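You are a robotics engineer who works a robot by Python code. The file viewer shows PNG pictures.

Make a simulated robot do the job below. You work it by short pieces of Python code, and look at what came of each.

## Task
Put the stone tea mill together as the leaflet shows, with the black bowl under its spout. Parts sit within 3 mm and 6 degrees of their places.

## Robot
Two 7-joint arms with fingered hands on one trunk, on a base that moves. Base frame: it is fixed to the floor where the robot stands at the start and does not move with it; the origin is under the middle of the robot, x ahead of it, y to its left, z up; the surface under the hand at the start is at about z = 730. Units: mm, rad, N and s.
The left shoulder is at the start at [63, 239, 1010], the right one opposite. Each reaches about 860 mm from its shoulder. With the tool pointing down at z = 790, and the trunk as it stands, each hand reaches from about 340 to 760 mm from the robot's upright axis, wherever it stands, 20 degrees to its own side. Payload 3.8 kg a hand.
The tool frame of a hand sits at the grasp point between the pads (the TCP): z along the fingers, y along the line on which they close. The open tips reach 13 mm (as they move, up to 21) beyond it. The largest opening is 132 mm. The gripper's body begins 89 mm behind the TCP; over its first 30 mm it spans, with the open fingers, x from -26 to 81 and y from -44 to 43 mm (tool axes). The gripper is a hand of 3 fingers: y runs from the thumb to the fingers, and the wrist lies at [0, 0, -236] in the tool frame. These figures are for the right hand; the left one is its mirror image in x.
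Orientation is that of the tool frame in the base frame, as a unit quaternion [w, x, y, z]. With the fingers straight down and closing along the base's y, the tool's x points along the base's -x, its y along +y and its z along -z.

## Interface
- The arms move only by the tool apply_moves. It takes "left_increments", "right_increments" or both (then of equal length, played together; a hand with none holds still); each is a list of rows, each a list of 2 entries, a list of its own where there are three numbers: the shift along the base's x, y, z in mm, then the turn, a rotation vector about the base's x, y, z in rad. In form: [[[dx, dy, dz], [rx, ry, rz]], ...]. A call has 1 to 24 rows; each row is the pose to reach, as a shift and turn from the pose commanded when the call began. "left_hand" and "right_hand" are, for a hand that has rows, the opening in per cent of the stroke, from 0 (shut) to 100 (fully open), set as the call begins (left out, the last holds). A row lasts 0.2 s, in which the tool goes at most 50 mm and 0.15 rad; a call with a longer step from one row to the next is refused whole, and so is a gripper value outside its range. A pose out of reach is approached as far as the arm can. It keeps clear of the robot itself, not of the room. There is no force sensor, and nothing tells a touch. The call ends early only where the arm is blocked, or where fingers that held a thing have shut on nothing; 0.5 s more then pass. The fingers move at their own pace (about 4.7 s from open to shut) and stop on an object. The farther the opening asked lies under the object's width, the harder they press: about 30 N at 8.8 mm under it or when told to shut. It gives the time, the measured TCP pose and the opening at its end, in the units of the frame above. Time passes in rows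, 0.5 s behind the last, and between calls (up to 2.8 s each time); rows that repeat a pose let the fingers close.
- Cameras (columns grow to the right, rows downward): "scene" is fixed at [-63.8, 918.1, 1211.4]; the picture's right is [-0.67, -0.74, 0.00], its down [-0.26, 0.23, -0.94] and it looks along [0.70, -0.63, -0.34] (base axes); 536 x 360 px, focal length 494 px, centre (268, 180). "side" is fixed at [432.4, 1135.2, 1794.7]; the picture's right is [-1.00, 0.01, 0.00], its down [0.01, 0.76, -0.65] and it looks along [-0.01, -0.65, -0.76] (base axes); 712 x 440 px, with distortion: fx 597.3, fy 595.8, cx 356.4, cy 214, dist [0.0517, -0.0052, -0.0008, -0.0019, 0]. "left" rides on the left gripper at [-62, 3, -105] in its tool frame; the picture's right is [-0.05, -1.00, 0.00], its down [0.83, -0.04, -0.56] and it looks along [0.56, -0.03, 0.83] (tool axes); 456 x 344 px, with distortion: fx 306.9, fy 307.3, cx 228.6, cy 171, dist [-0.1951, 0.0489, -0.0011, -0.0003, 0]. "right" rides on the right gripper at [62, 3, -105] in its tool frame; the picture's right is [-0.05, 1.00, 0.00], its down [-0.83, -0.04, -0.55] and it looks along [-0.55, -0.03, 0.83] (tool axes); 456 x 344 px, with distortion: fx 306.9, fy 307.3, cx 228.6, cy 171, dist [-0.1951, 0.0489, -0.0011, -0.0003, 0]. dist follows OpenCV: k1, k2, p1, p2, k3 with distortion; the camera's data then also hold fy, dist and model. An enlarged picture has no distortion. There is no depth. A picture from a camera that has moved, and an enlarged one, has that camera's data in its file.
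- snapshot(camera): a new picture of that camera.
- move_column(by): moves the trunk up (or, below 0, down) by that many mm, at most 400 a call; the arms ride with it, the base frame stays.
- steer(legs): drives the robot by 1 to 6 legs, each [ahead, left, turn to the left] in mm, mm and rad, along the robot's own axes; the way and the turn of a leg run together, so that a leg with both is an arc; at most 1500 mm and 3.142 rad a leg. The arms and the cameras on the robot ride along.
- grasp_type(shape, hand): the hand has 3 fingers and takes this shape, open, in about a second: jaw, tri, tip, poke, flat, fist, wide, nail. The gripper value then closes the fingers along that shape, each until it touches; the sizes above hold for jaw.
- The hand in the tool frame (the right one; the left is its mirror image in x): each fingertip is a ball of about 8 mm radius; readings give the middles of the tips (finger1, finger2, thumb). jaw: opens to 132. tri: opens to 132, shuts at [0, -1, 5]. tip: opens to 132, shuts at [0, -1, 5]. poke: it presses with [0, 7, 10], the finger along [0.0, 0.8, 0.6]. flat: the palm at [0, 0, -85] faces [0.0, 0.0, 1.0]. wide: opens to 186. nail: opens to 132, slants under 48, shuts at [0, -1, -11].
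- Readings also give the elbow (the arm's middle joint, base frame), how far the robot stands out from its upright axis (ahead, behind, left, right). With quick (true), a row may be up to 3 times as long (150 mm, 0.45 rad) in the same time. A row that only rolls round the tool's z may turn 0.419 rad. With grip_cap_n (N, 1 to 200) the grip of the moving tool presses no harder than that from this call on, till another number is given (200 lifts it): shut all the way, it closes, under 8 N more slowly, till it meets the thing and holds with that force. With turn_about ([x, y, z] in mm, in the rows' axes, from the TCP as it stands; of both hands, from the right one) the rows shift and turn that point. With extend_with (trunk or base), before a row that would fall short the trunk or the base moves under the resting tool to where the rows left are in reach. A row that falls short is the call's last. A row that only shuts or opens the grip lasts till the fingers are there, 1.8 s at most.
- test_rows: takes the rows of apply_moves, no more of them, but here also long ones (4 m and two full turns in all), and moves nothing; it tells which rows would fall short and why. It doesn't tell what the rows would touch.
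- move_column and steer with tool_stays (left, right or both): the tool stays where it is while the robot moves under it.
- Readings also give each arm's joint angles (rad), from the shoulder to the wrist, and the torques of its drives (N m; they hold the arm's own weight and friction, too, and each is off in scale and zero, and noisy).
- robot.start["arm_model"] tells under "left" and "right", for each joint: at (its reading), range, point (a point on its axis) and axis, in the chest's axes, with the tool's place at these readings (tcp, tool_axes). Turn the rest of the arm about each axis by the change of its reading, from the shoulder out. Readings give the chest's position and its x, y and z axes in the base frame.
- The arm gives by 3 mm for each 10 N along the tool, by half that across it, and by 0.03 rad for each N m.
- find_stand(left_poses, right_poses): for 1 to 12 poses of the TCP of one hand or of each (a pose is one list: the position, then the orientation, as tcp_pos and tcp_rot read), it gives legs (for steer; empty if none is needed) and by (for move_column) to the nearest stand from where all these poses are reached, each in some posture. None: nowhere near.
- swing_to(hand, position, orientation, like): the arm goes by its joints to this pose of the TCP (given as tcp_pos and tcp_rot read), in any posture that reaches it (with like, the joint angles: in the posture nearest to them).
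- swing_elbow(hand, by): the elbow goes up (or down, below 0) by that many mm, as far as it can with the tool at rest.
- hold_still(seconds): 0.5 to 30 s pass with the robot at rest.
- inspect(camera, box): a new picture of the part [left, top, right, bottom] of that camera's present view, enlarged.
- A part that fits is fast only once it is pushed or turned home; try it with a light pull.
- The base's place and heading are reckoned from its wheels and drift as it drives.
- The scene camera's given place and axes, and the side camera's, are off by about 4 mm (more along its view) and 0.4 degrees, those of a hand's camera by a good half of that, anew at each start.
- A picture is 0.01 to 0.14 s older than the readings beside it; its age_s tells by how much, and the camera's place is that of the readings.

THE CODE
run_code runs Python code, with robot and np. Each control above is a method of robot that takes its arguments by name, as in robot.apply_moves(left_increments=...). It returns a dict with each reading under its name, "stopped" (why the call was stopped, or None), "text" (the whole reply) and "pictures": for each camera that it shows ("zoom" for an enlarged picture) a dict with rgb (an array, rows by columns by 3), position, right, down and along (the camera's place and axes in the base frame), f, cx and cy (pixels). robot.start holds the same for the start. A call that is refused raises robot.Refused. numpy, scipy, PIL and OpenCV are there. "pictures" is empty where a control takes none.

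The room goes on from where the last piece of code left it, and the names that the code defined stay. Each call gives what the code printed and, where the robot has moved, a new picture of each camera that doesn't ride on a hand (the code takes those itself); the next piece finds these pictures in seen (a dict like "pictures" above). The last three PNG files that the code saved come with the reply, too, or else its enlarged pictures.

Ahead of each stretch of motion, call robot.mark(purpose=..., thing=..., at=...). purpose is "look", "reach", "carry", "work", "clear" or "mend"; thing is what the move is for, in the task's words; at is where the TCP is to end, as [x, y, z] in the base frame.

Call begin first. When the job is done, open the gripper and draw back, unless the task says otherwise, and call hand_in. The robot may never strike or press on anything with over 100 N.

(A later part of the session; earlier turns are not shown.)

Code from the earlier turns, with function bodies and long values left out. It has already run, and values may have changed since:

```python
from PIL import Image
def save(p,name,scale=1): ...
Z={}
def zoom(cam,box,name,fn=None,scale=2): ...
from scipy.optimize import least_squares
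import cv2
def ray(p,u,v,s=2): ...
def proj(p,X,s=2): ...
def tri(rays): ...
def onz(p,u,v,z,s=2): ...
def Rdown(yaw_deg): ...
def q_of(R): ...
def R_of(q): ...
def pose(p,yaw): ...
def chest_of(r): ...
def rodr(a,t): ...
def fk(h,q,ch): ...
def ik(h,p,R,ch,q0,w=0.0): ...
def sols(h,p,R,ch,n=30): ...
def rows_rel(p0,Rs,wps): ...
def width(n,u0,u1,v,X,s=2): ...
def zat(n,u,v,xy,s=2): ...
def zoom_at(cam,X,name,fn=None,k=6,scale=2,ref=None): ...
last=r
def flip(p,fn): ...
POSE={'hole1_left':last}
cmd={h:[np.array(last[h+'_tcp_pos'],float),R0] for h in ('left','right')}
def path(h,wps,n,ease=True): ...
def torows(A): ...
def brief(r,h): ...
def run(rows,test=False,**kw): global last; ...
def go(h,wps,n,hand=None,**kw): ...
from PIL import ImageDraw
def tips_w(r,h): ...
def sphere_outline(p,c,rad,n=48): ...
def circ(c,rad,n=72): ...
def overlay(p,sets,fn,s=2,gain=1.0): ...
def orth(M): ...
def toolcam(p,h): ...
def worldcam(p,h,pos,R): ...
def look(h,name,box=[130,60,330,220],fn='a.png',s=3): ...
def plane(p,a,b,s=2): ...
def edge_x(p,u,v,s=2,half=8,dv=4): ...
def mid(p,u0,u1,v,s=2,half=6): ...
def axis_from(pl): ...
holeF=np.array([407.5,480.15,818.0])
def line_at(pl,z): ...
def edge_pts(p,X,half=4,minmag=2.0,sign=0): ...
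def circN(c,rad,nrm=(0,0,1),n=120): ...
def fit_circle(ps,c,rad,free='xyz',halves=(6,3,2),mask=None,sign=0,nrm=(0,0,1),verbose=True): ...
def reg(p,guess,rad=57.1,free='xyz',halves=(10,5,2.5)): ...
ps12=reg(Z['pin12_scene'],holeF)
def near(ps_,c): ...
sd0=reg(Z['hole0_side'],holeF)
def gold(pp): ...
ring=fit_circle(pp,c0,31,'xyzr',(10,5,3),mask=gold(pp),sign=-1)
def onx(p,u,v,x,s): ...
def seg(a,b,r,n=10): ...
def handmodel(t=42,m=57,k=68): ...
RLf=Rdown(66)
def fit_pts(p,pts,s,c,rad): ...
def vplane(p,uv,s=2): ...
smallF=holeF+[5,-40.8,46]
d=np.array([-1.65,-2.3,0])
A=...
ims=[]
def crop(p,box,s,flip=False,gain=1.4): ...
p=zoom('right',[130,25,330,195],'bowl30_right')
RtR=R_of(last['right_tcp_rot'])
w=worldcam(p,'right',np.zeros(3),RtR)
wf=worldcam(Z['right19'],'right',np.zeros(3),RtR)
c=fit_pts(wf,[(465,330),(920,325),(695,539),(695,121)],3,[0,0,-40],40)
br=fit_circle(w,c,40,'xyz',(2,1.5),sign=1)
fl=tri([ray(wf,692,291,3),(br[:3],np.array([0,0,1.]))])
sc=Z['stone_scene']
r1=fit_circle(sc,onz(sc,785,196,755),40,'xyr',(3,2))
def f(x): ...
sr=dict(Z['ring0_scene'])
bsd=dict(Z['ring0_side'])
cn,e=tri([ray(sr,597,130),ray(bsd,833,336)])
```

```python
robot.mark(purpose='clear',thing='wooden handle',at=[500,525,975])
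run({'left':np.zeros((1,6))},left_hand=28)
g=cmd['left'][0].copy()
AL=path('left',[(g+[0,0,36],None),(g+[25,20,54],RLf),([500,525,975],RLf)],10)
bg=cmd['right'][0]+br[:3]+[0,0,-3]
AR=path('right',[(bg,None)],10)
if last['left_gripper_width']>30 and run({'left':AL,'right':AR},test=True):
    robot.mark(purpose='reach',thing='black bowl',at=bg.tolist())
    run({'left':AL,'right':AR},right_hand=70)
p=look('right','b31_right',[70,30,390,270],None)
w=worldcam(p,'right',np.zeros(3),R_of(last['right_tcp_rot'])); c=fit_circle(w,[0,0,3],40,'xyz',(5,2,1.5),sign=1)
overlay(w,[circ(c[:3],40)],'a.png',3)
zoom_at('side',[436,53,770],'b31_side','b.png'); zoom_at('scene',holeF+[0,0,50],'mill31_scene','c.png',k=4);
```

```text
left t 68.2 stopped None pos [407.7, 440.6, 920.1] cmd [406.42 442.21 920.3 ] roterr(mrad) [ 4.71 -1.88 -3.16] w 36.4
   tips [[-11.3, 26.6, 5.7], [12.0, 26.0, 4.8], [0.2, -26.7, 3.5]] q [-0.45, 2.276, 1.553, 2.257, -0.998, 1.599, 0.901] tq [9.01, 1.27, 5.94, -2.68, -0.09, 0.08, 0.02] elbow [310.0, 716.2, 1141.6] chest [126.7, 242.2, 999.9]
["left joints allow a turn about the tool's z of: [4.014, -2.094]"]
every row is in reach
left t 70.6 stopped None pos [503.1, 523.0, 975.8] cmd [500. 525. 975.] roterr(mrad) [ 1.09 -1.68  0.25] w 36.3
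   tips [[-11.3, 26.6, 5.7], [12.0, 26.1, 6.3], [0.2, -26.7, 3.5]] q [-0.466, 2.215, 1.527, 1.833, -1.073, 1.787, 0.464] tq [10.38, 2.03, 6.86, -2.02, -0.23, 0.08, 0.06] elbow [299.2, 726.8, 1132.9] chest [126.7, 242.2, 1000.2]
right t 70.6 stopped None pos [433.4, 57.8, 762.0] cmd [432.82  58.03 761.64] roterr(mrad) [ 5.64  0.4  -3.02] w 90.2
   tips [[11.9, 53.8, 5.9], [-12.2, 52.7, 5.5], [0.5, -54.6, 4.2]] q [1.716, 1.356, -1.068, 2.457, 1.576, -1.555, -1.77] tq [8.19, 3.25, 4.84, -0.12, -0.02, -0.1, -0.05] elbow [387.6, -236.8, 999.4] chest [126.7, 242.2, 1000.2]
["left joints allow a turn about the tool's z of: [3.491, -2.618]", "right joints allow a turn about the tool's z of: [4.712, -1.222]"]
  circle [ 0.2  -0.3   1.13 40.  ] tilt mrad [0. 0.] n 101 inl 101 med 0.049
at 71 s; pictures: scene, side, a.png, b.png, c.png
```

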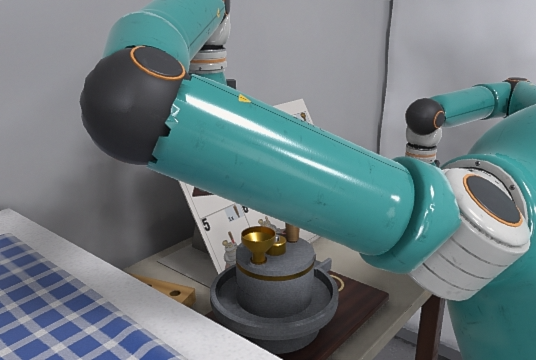

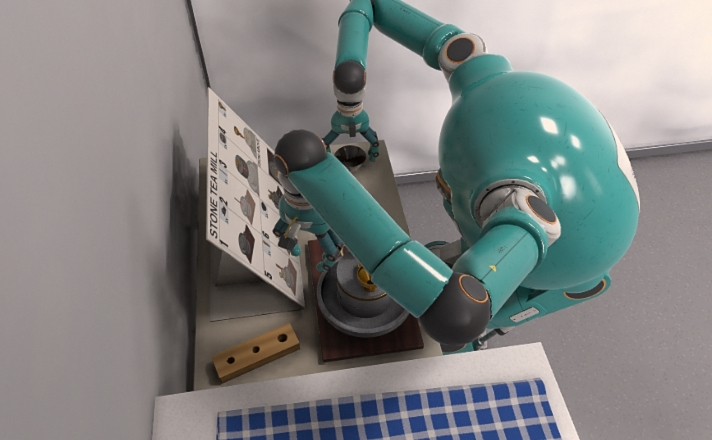

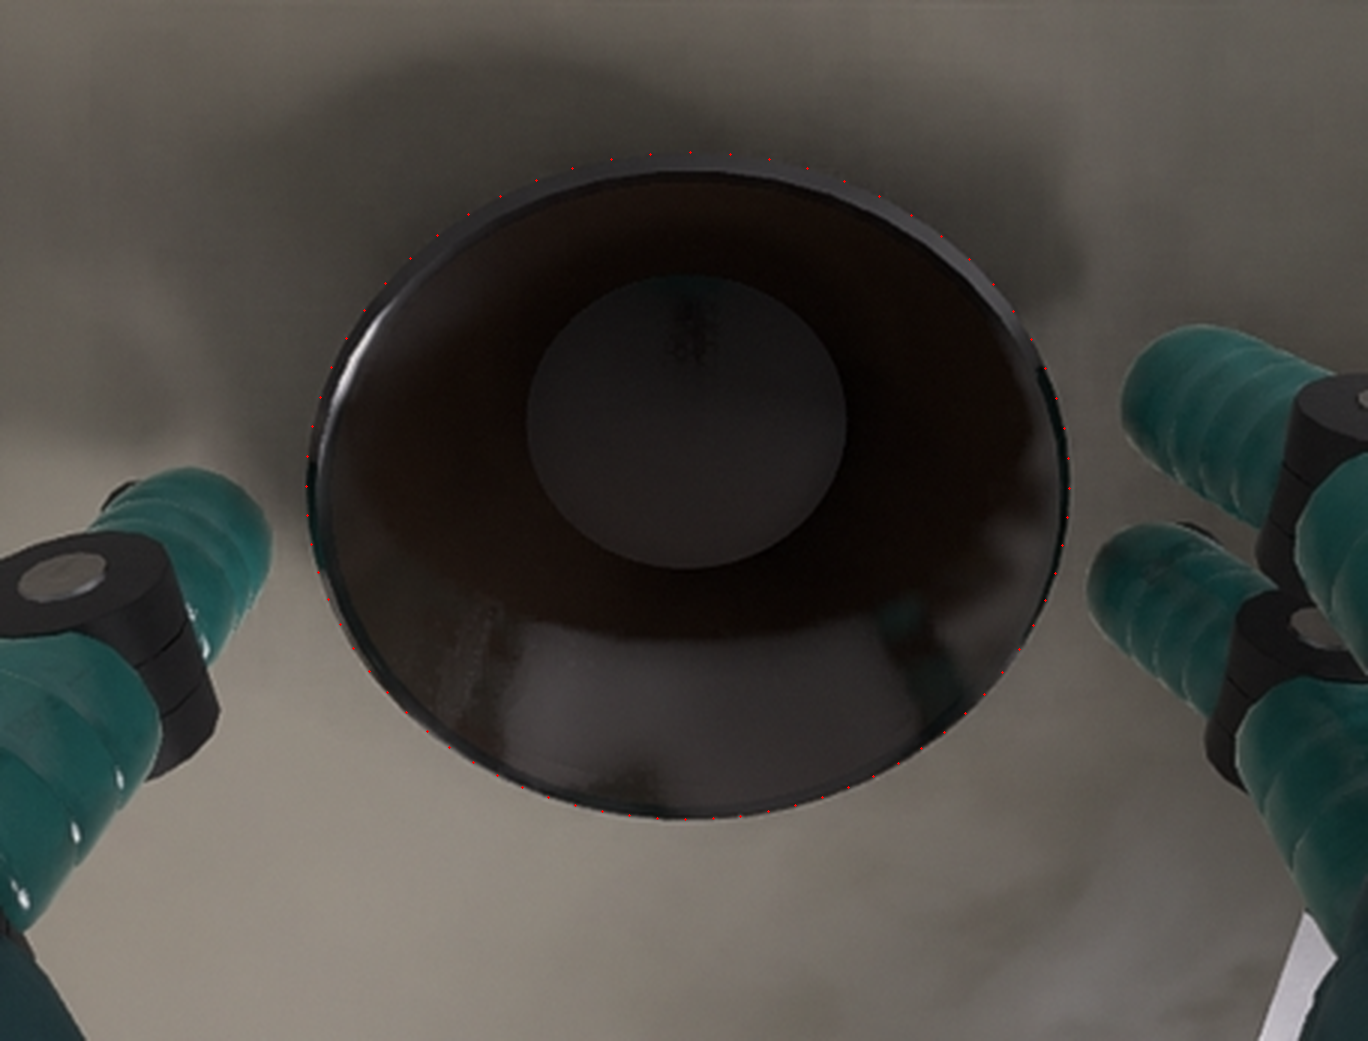

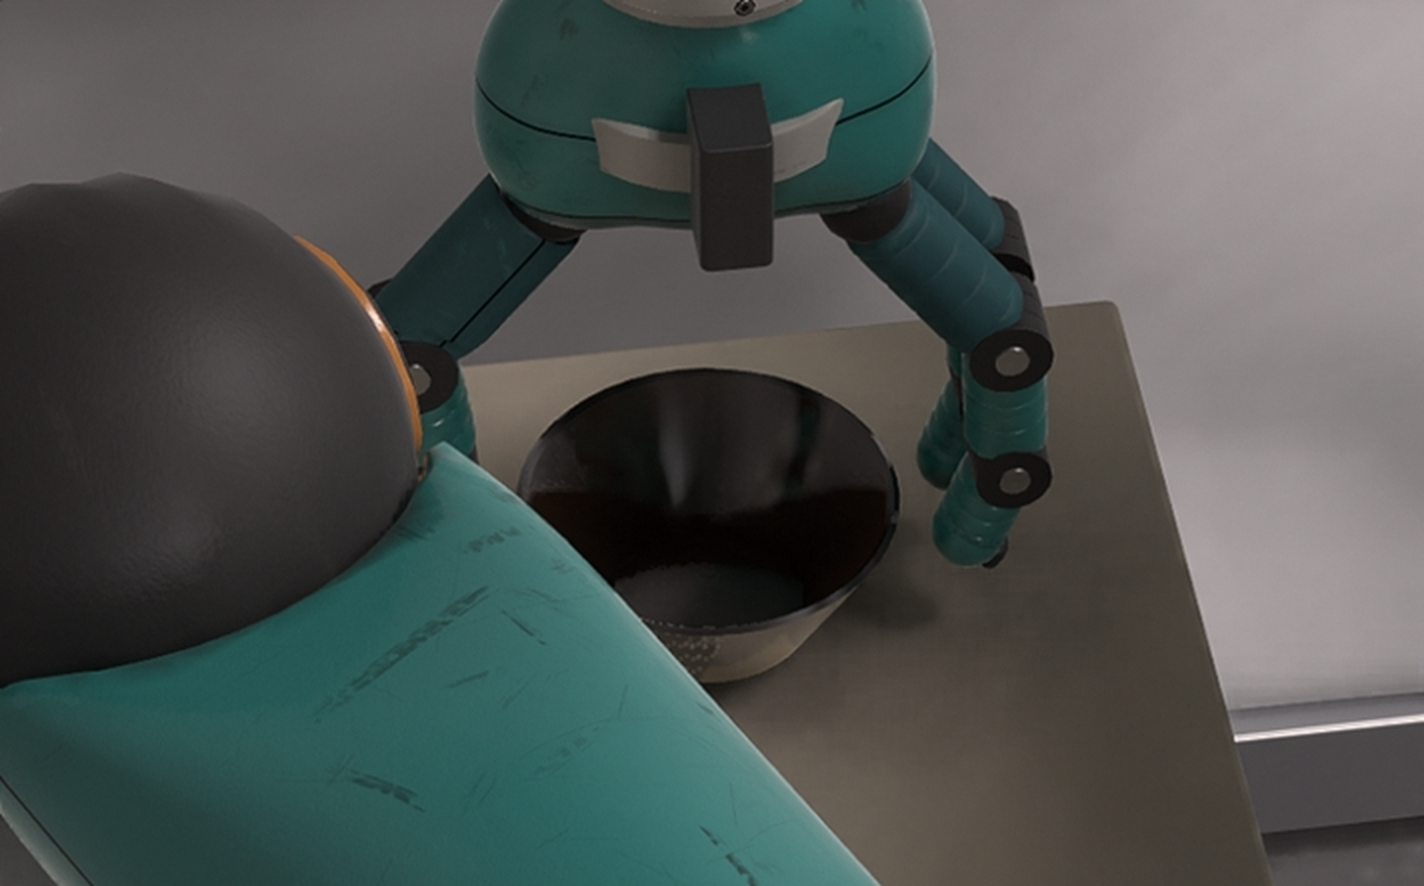

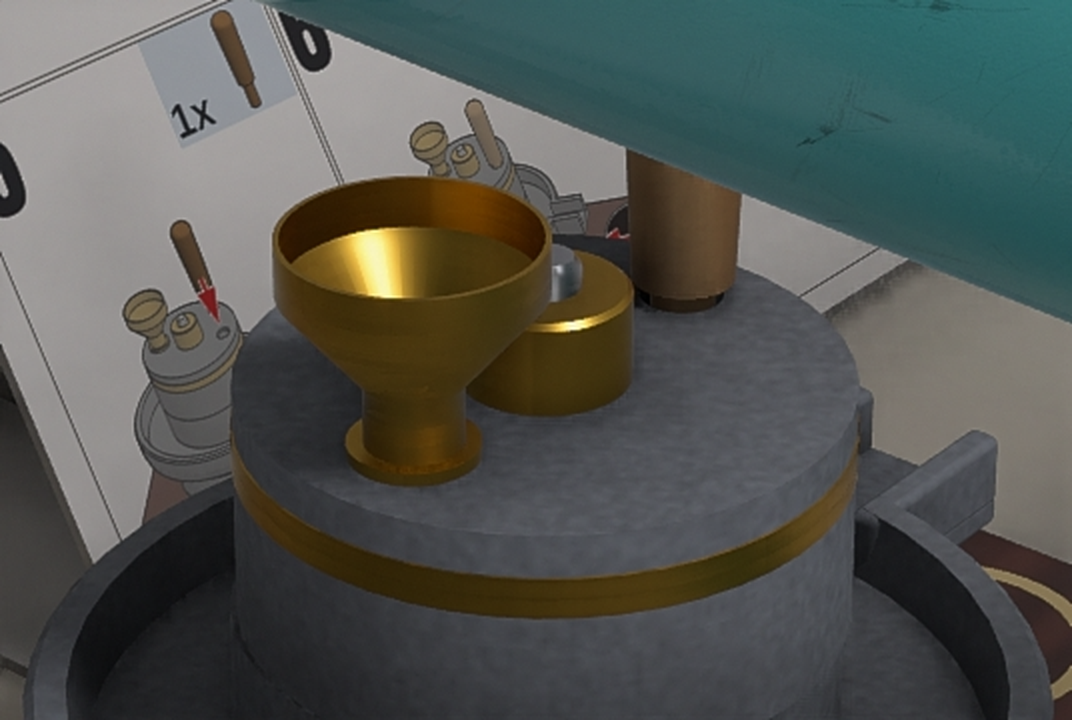

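```python
run({'right':np.array([[0.2,-0.3,-2.5,0,0,0]]*5)},right_hand=0,grip_cap_n=8)
p=look('right','b32_right',[70,30,390,270],None)
w=worldcam(p,'right',np.zeros(3),R_of(last['right_tcp_rot'])); c=fit_circle(w,[0,0,3.6],40,'xyzab',(5,2,1.5),sign=1)
overlay(w,[circN(c[:3],40,(c[4],c[5],1))],'a.png',3)
zoom_at('side',[436,53,770],'b32_side','b.png');
p=robot.snapshot(camera='left')['pictures']['left']; Z['left32']=p; POSE['left32']=last; save(p,'c.png',3)
```

```text
right t 72.0 stopped None pos [433.2, 58.9, 759.4] cmd [433.02  57.73 759.14] roterr(mrad) [ 5.64  0.4  -3.02] w 70.7
   tips [[12.1, 42.3, 6.1], [-12.1, 41.7, 5.0], [0.1, -46.4, 3.5]] q [1.71, 1.354, -1.073, 2.457, 1.566, -1.552, -1.77] tq [7.67, 3.73, 4.64, -0.56, -0.05, -0.06, -0.04] elbow [388.1, -237.3, 999.5] chest [126.6, 242.1, 1000.2]
["right joints allow a turn about the tool's z of: [4.712, -1.222]"]
  circle [-0.5   1.36  2.68 40.  ] tilt mrad [-21.59  -1.19] n 95 inl 89 med 0.08
at 72 s; pictures: scene, side, a.png, b.png, c.png
```

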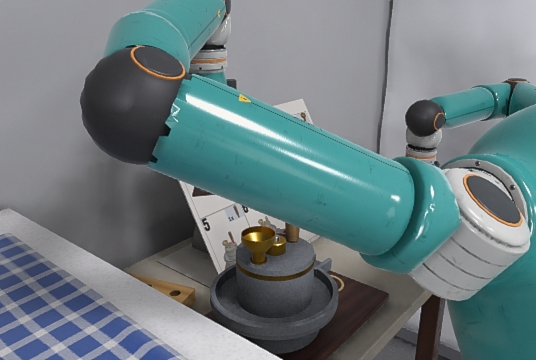

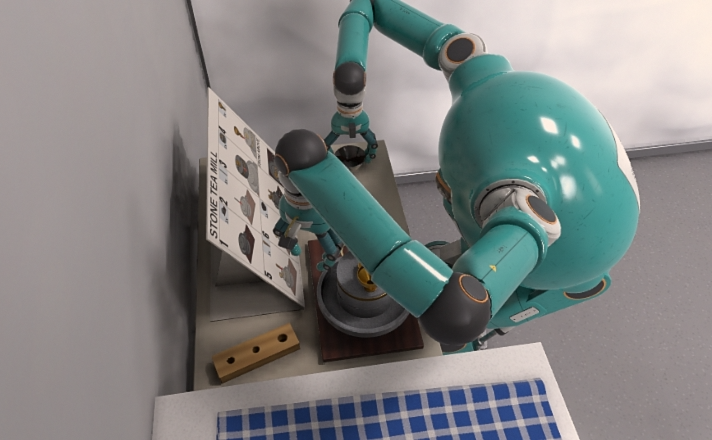

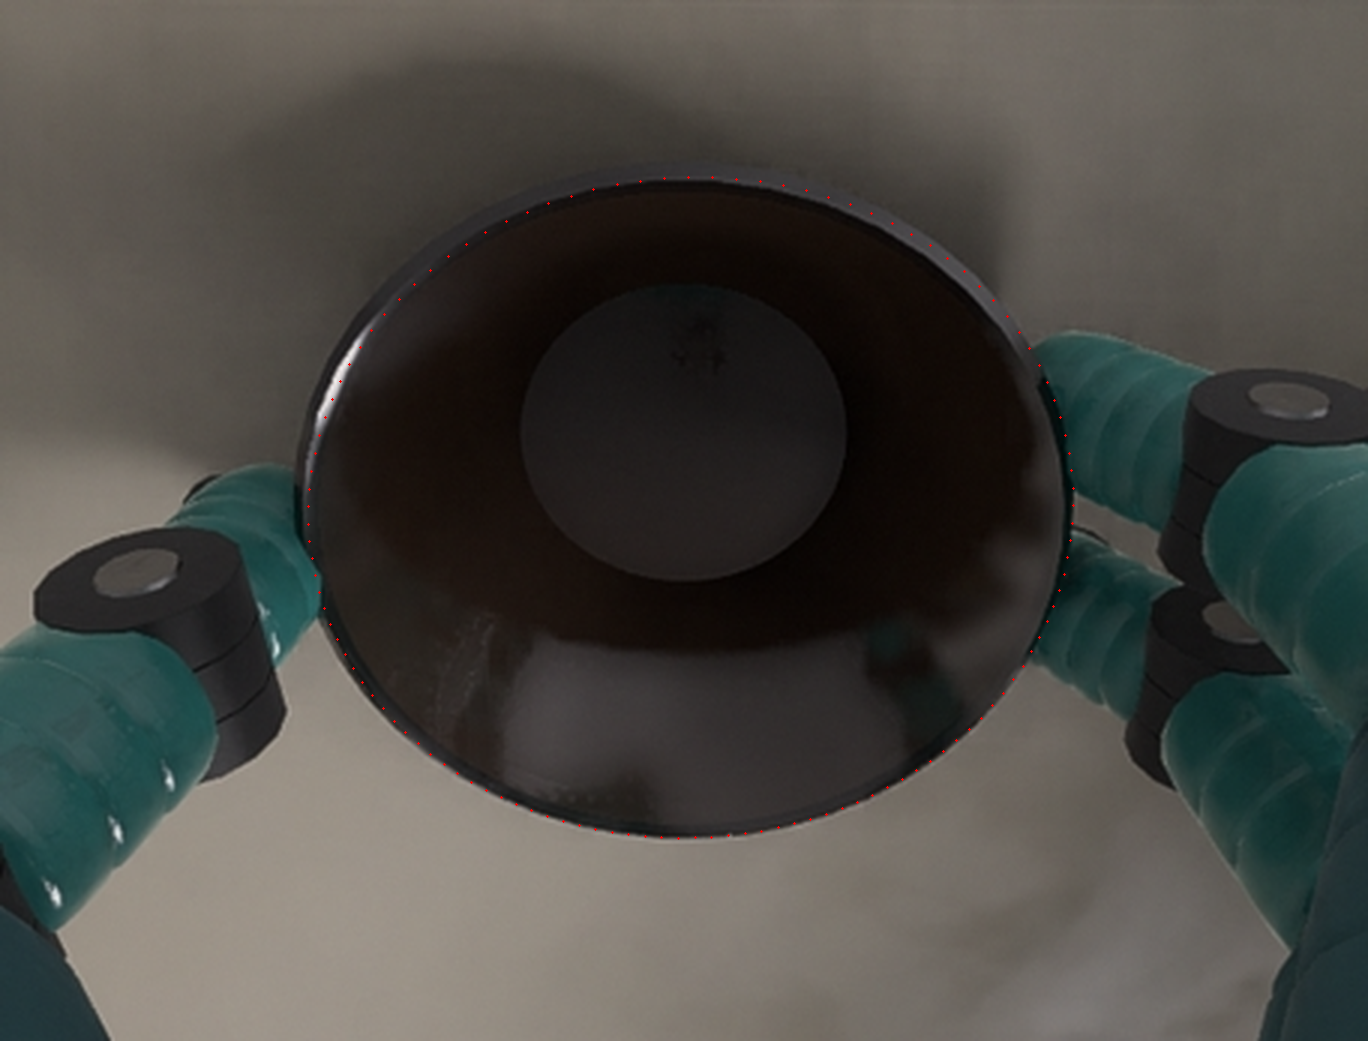

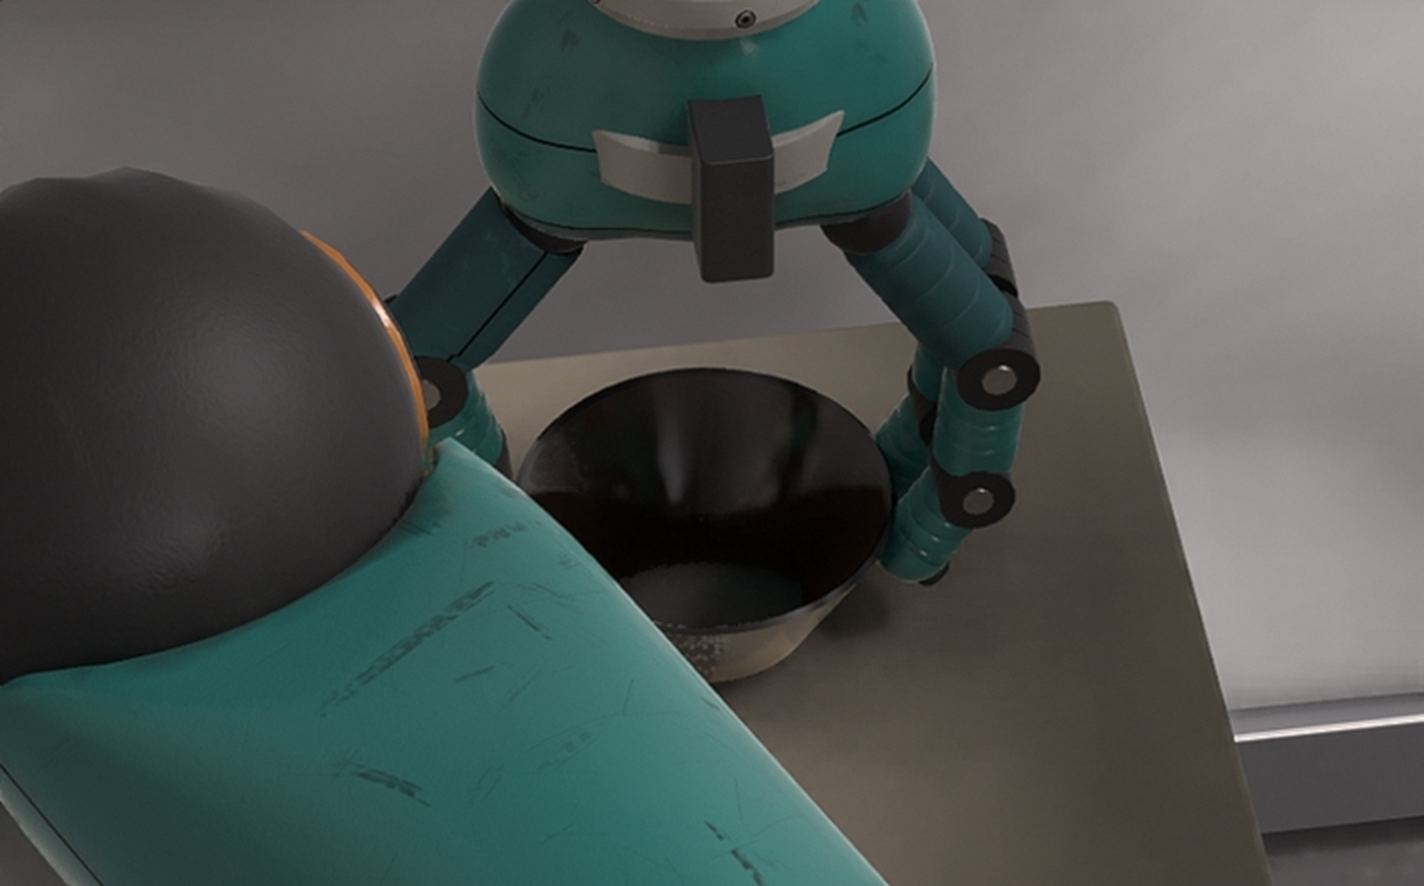

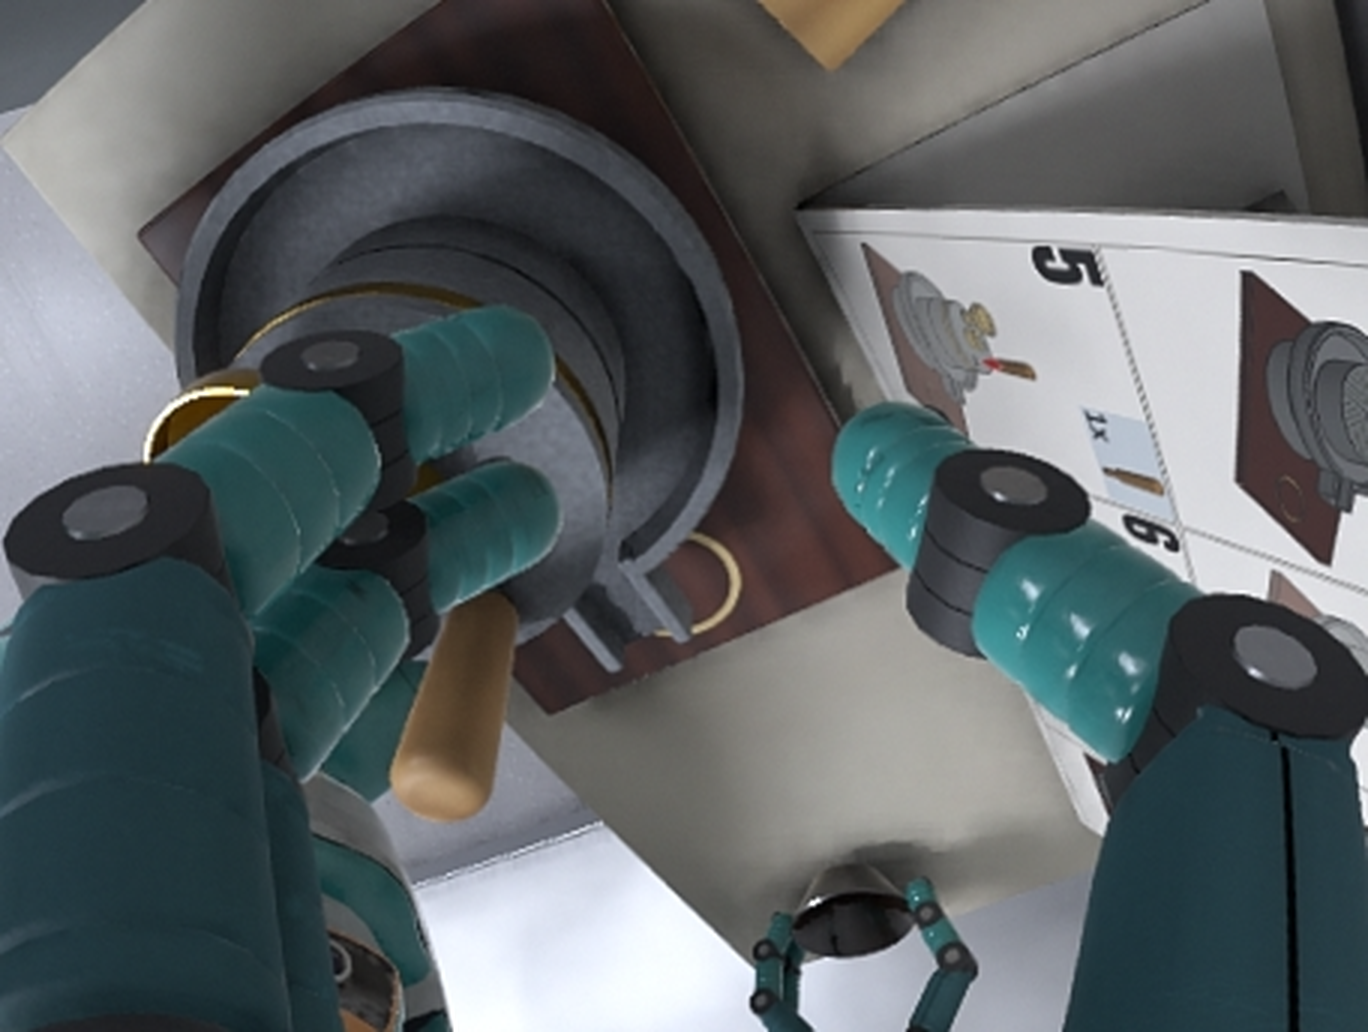

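```python
zoom('left',[175,160,295,250],'ring32_left'); POSE['ring32_left']=last
zoom_at('scene',[428,325,755],'ring32_scene')
g=cmd['right'][0].copy(); ringC=np.array([423.1,339.4,777]); out=np.array([0.1426,-0.9898,0])
A=path('right',[(g+[0,6,22],None),(g+[1,60,36],None),(ringC+out*90+[0,0,13],None),(ringC+out*37+[0,0,6],None)],14)
if run({'right':A},test=True):
    robot.mark(purpose='carry',thing='black bowl',at=ringC.tolist())
    run({'right':A})
p=robot.snapshot(camera='right')['pictures']['right']; Z['right33']=p; POSE['right33']=last; save(p,'a.png',3)
look('right','b33_right',[70,30,390,270],None)
zoom('left',[175,160,295,250],'ring33_left','b.png',3); zoom_at('scene',[428,325,755],'ring33_scene','c.png');
```

```text
every row is in reach
right t 75.3 stopped None pos [429.4, 303.7, 781.7] cmd [428.38 302.78 783.  ] roterr(mrad) [ 5.64  0.4  -5.84] w 66.4
   tips [[11.7, 41.3, 5.3], [-12.3, 41.3, 5.3], [-0.6, -42.5, 4.0]] q [2.04, 0.515, -1.206, 1.984, 1.552, -1.677, -1.374] tq [11.33, 1.38, 6.04, -0.43, -0.06, -0.02, -0.02] elbow [500.8, 13.4, 986.4] chest [126.8, 242.1, 999.6]
["right joints allow a turn about the tool's z of: [4.363, -1.571]"]
at 75 s; pictures: scene, side, a.png, b.png, c.png
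```

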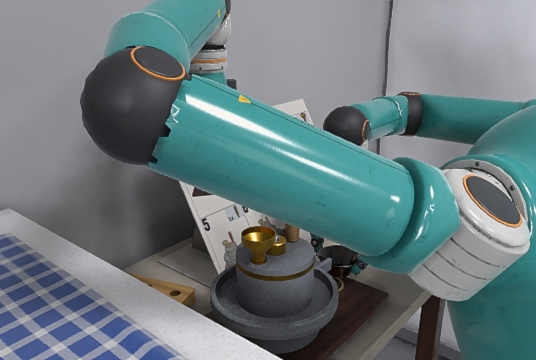

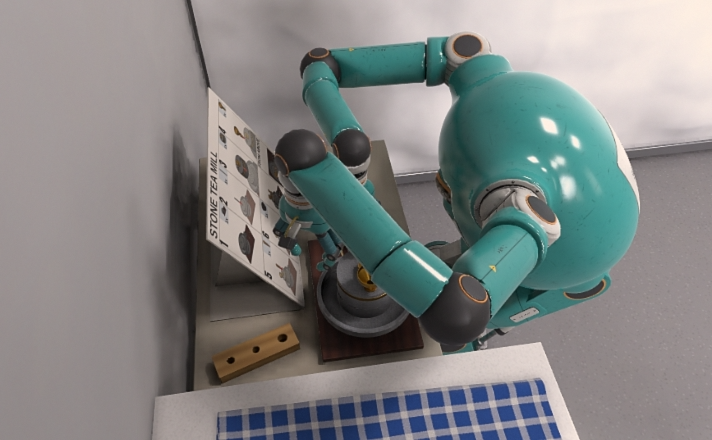

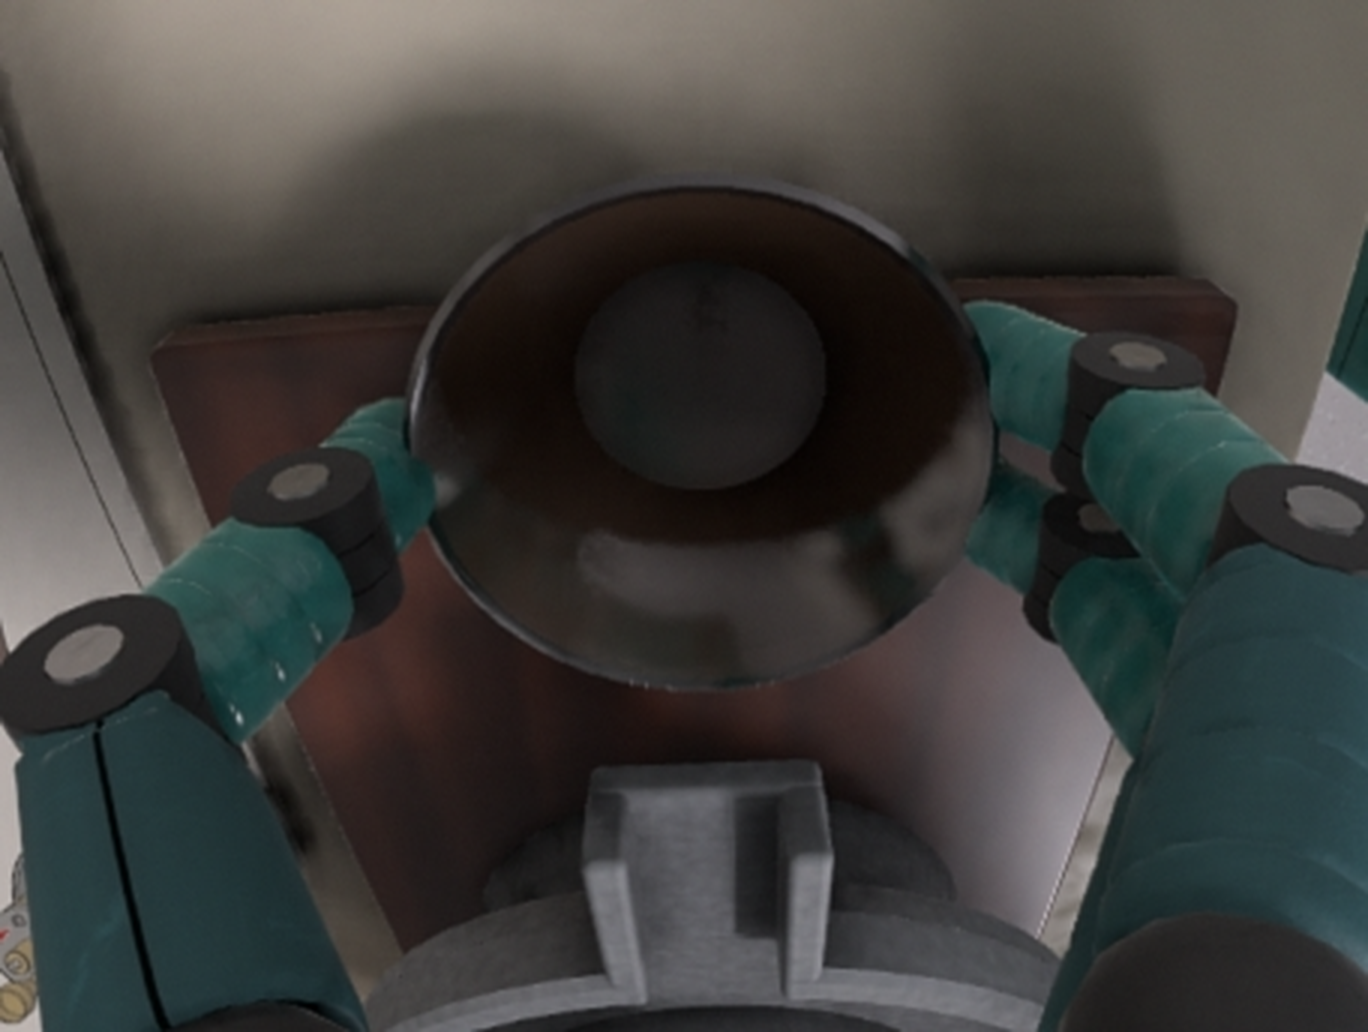

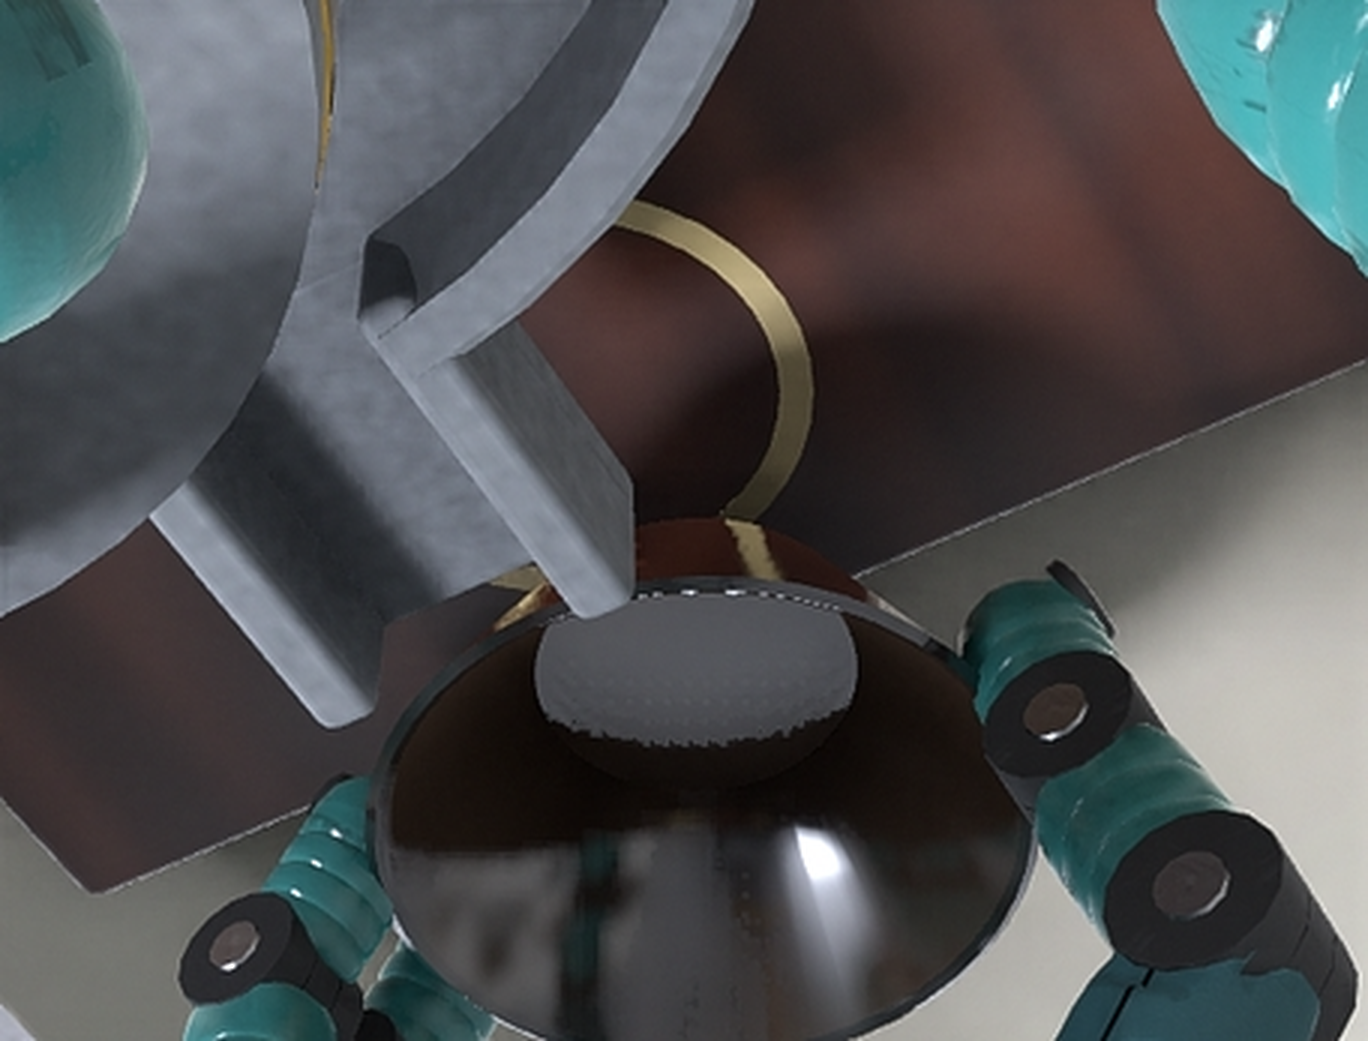

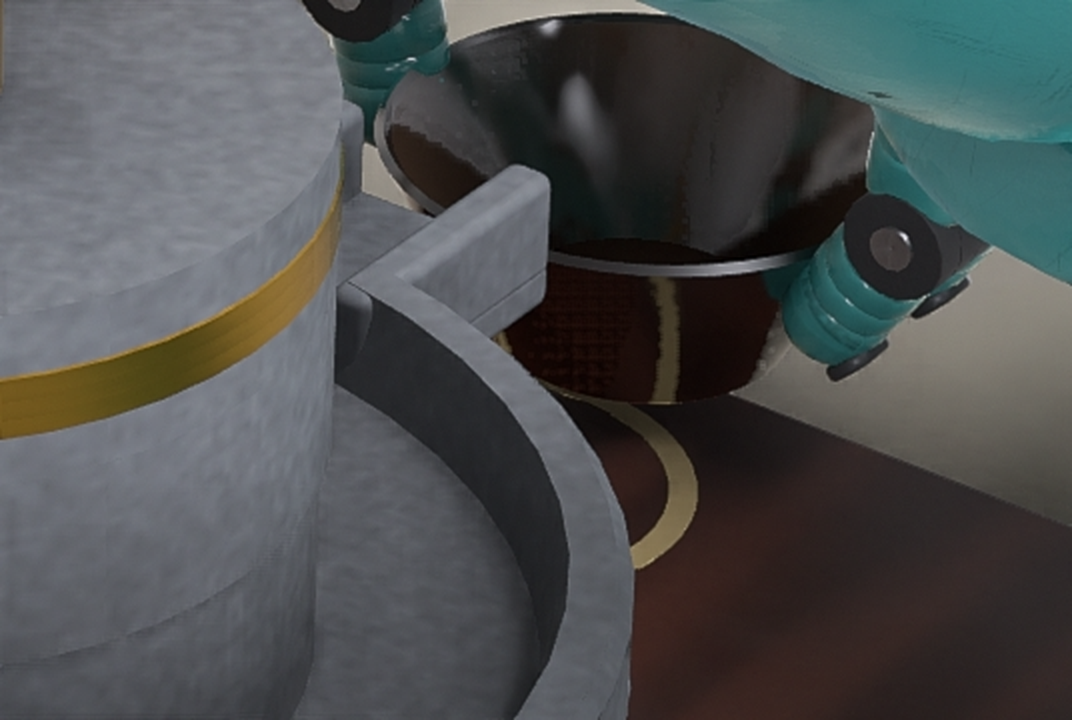

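```python
RtL=R_of(last['left_tcp_rot'])
def left_on_ring(p):
    w=worldcam(p,'left',cmd['left'][0]-np.array([402.5,486,828.5]),RtL)
    c=fit_circle(w,ring[:3],31.1,'xy',(14,6,3),mask=gold([w]),sign=-1)
    w['position']=w['position']-(c[:3]-ring[:3]); return w
wl=left_on_ring(Z['ring32_left']); 
wl2=dict(Z['ring33_left']); wl2.update({k:wl[k] for k in ('position','right','down','along')})
sh=cv2.phaseCorrelate(Z['ring32_left']['rgb'][:150,60:380].mean(2),Z['ring33_left']['rgb'][:150,60:380].mean(2)); print('shift',sh)
wl2['cx']+=sh[0][0]; wl2['cy']+=sh[0][1]
sc=dict(Z['ring33_scene']); sc['position']=ps12['position'].copy()
def fit_multi(obs_,c,rad,tilt=False):
    R_=[ray(p,u,v,s) for p,s,pts in obs_ for u,v in pts]
    def f(x):
        n=np.array([x[3],x[4],1]) if tilt else np.array([0,0,1.])
        return [np.linalg.norm(o+d*((x[:3]-o)@n)/(d@n)-x[:3])-rad for o,d in R_]
    s=least_squares(f,np.r_[c,0,0] if tilt else c); print('  fit',s.x[:3],s.x[3:]*1000,np.round(s.fun,2)); return s.x
ob=[(wl2,3,[(366,815),(420,690),(490,630),(700,574),(900,615),(1036,850),(990,950),(860,1025),(460,985),(540,1028)]),(sc,2,[(374,125),(400,190),(480,31),(600,13),(570,266),(700,277),(790,268)])]
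c=fit_multi(ob,ring[:3]+out*37+[0,0,39],40); ct=fit_multi(ob,c,40,True)
print('rim - ring',c-ring[:3])
overlay(wl2,[circ(c,40),circ(ring[:3],31.1),circ(c-[0,0,33.5],22.5)],'a.png',3); overlay(sc,[circ(c,40),circ(ring[:3],31.1),circ(c-[0,0,33.5],22.5)],'b.png',2)
RtR=R_of(last['right_tcp_rot']); wr=worldcam(Z['right33'],'right',np.zeros(3),RtR)
cr=fit_multi([(wr,3,[(404,415),(999,430),(705,173),(690,691),(500,628),(900,622)])],[0,0,4],40)
print('floor',onz(wr,701,375,cr[2]-30.5,3))
for z in (6,8,10):
    a,b=onz(wr,591,768,z,3),onz(wr,821,760,z,3); print(z,(a+b)/2-cr,np.linalg.norm(a-b))
```

```text
circle [  21.38 -141.21  -79.94   31.1 ] tilt mrad [0. 0.] n 50 inl 50 med 0.04
shift ((0.0007520152466611307, 0.11087584081552393), 0.9121852791200792)
  fit [  25.16 -181.09  -39.87] [] [ 0.02 -0.09  0.11 -0.3  -0.27 -0.73  0.15 -1.45 -0.65 -0.95 -0.85 -0.38  0.    0.74 -0.71 -0.32  0.6 ]
  fit [  25.09 -180.88  -39.78] [-12.22 -15.31] [-0.12 -0.16  0.25  0.24  0.24 -0.64  0.43 -0.77 -0.18 -0.19 -0.94  0.16 -0.54  0.85 -0.22 -0.39  0.18]
rim - ring [  4.36 -37.13  40.08]
  fit [-0.51 -0.28  5.31] [] [-0.24  0.14  0.05 -0.05  0.29 -0.2 ]
floor [ -0.98  -0.69 -25.19]
6 [-6.36 56.67  0.69] 39.262850349266635
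8 [-6.09 54.33  2.69] 38.505304189050065
10 [-5.83 51.99  4.69] 37.747758028833495
at 75 s; pictures: a.png, b.png
```

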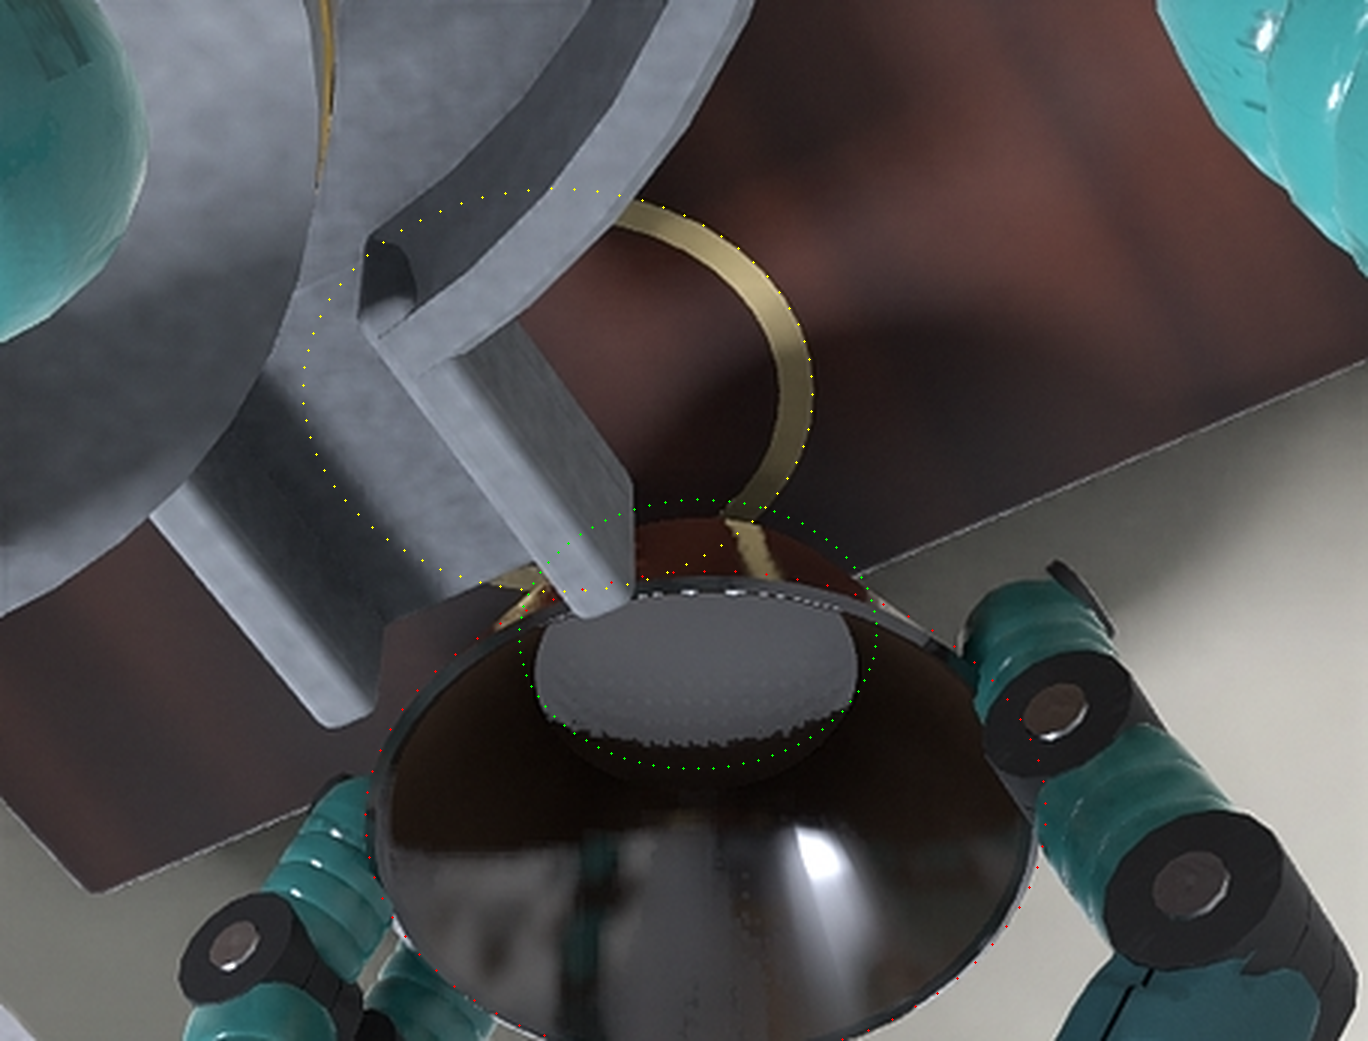

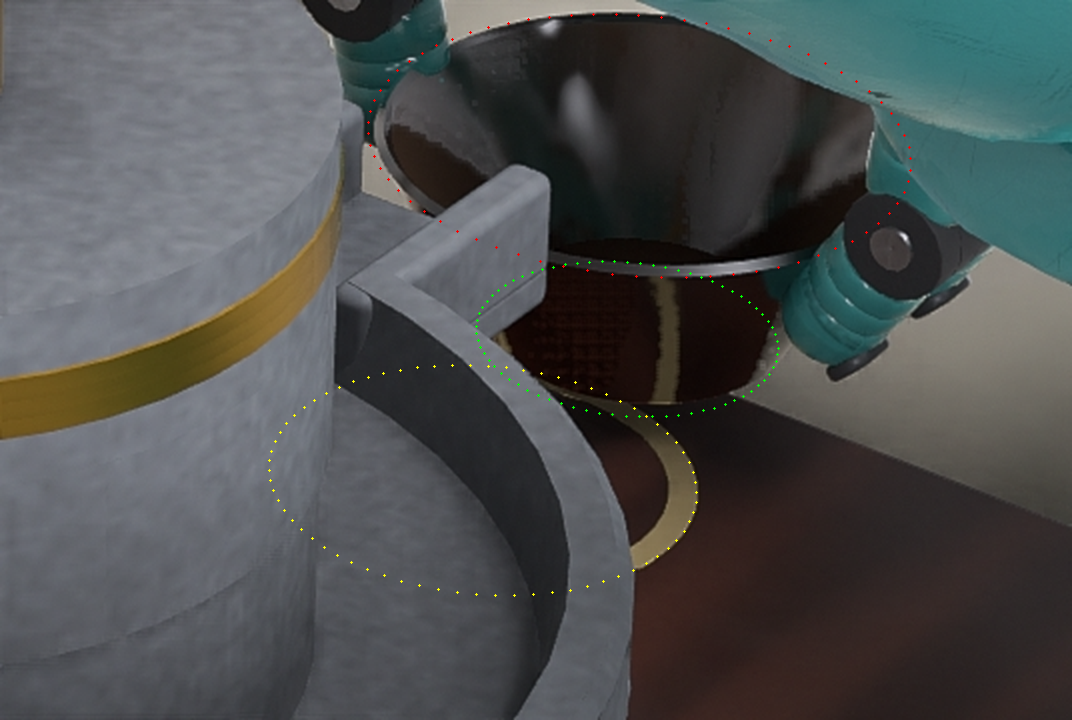

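```python
g=cmd['right'][0].copy()
robot.mark(purpose='carry',thing='black bowl',at=(g+[-4.4,37.1,-8.5]).tolist())
go('right',[(g+[-1.2,10,-3.5],None),(g+[-4.4,37.1,-5],None)],6)
p=robot.snapshot(camera='right')['pictures']['right']; Z['right34']=p; POSE['right34']=last; save(p,'a.png',3)
zoom('left',[175,160,295,250],'ring34_left','b.png',3); zoom_at('scene',[428,325,755],'ring34_scene','c.png');
```

```text
right t 76.8 stopped None pos [424.8, 340.7, 776.8] cmd [423.98 339.88 778.  ] roterr(mrad) [ 5.64  0.4  -3.02] w 66.4
   tips [[11.7, 41.3, 5.3], [-12.3, 41.3, 5.3], [-0.6, -42.5, 4.0]] q [2.063, 0.403, -1.223, 1.878, 1.531, -1.67, -1.368] tq [11.62, 1.72, 5.88, -0.3, -0.12, 0.03, 0.02] elbow [494.2, 51.7, 986.1] chest [126.8, 242.2, 999.6]
["right joints allow a turn about the tool's z of: [4.363, -1.571]"]
at 77 s; pictures: scene, side, a.png, b.png, c.png
```

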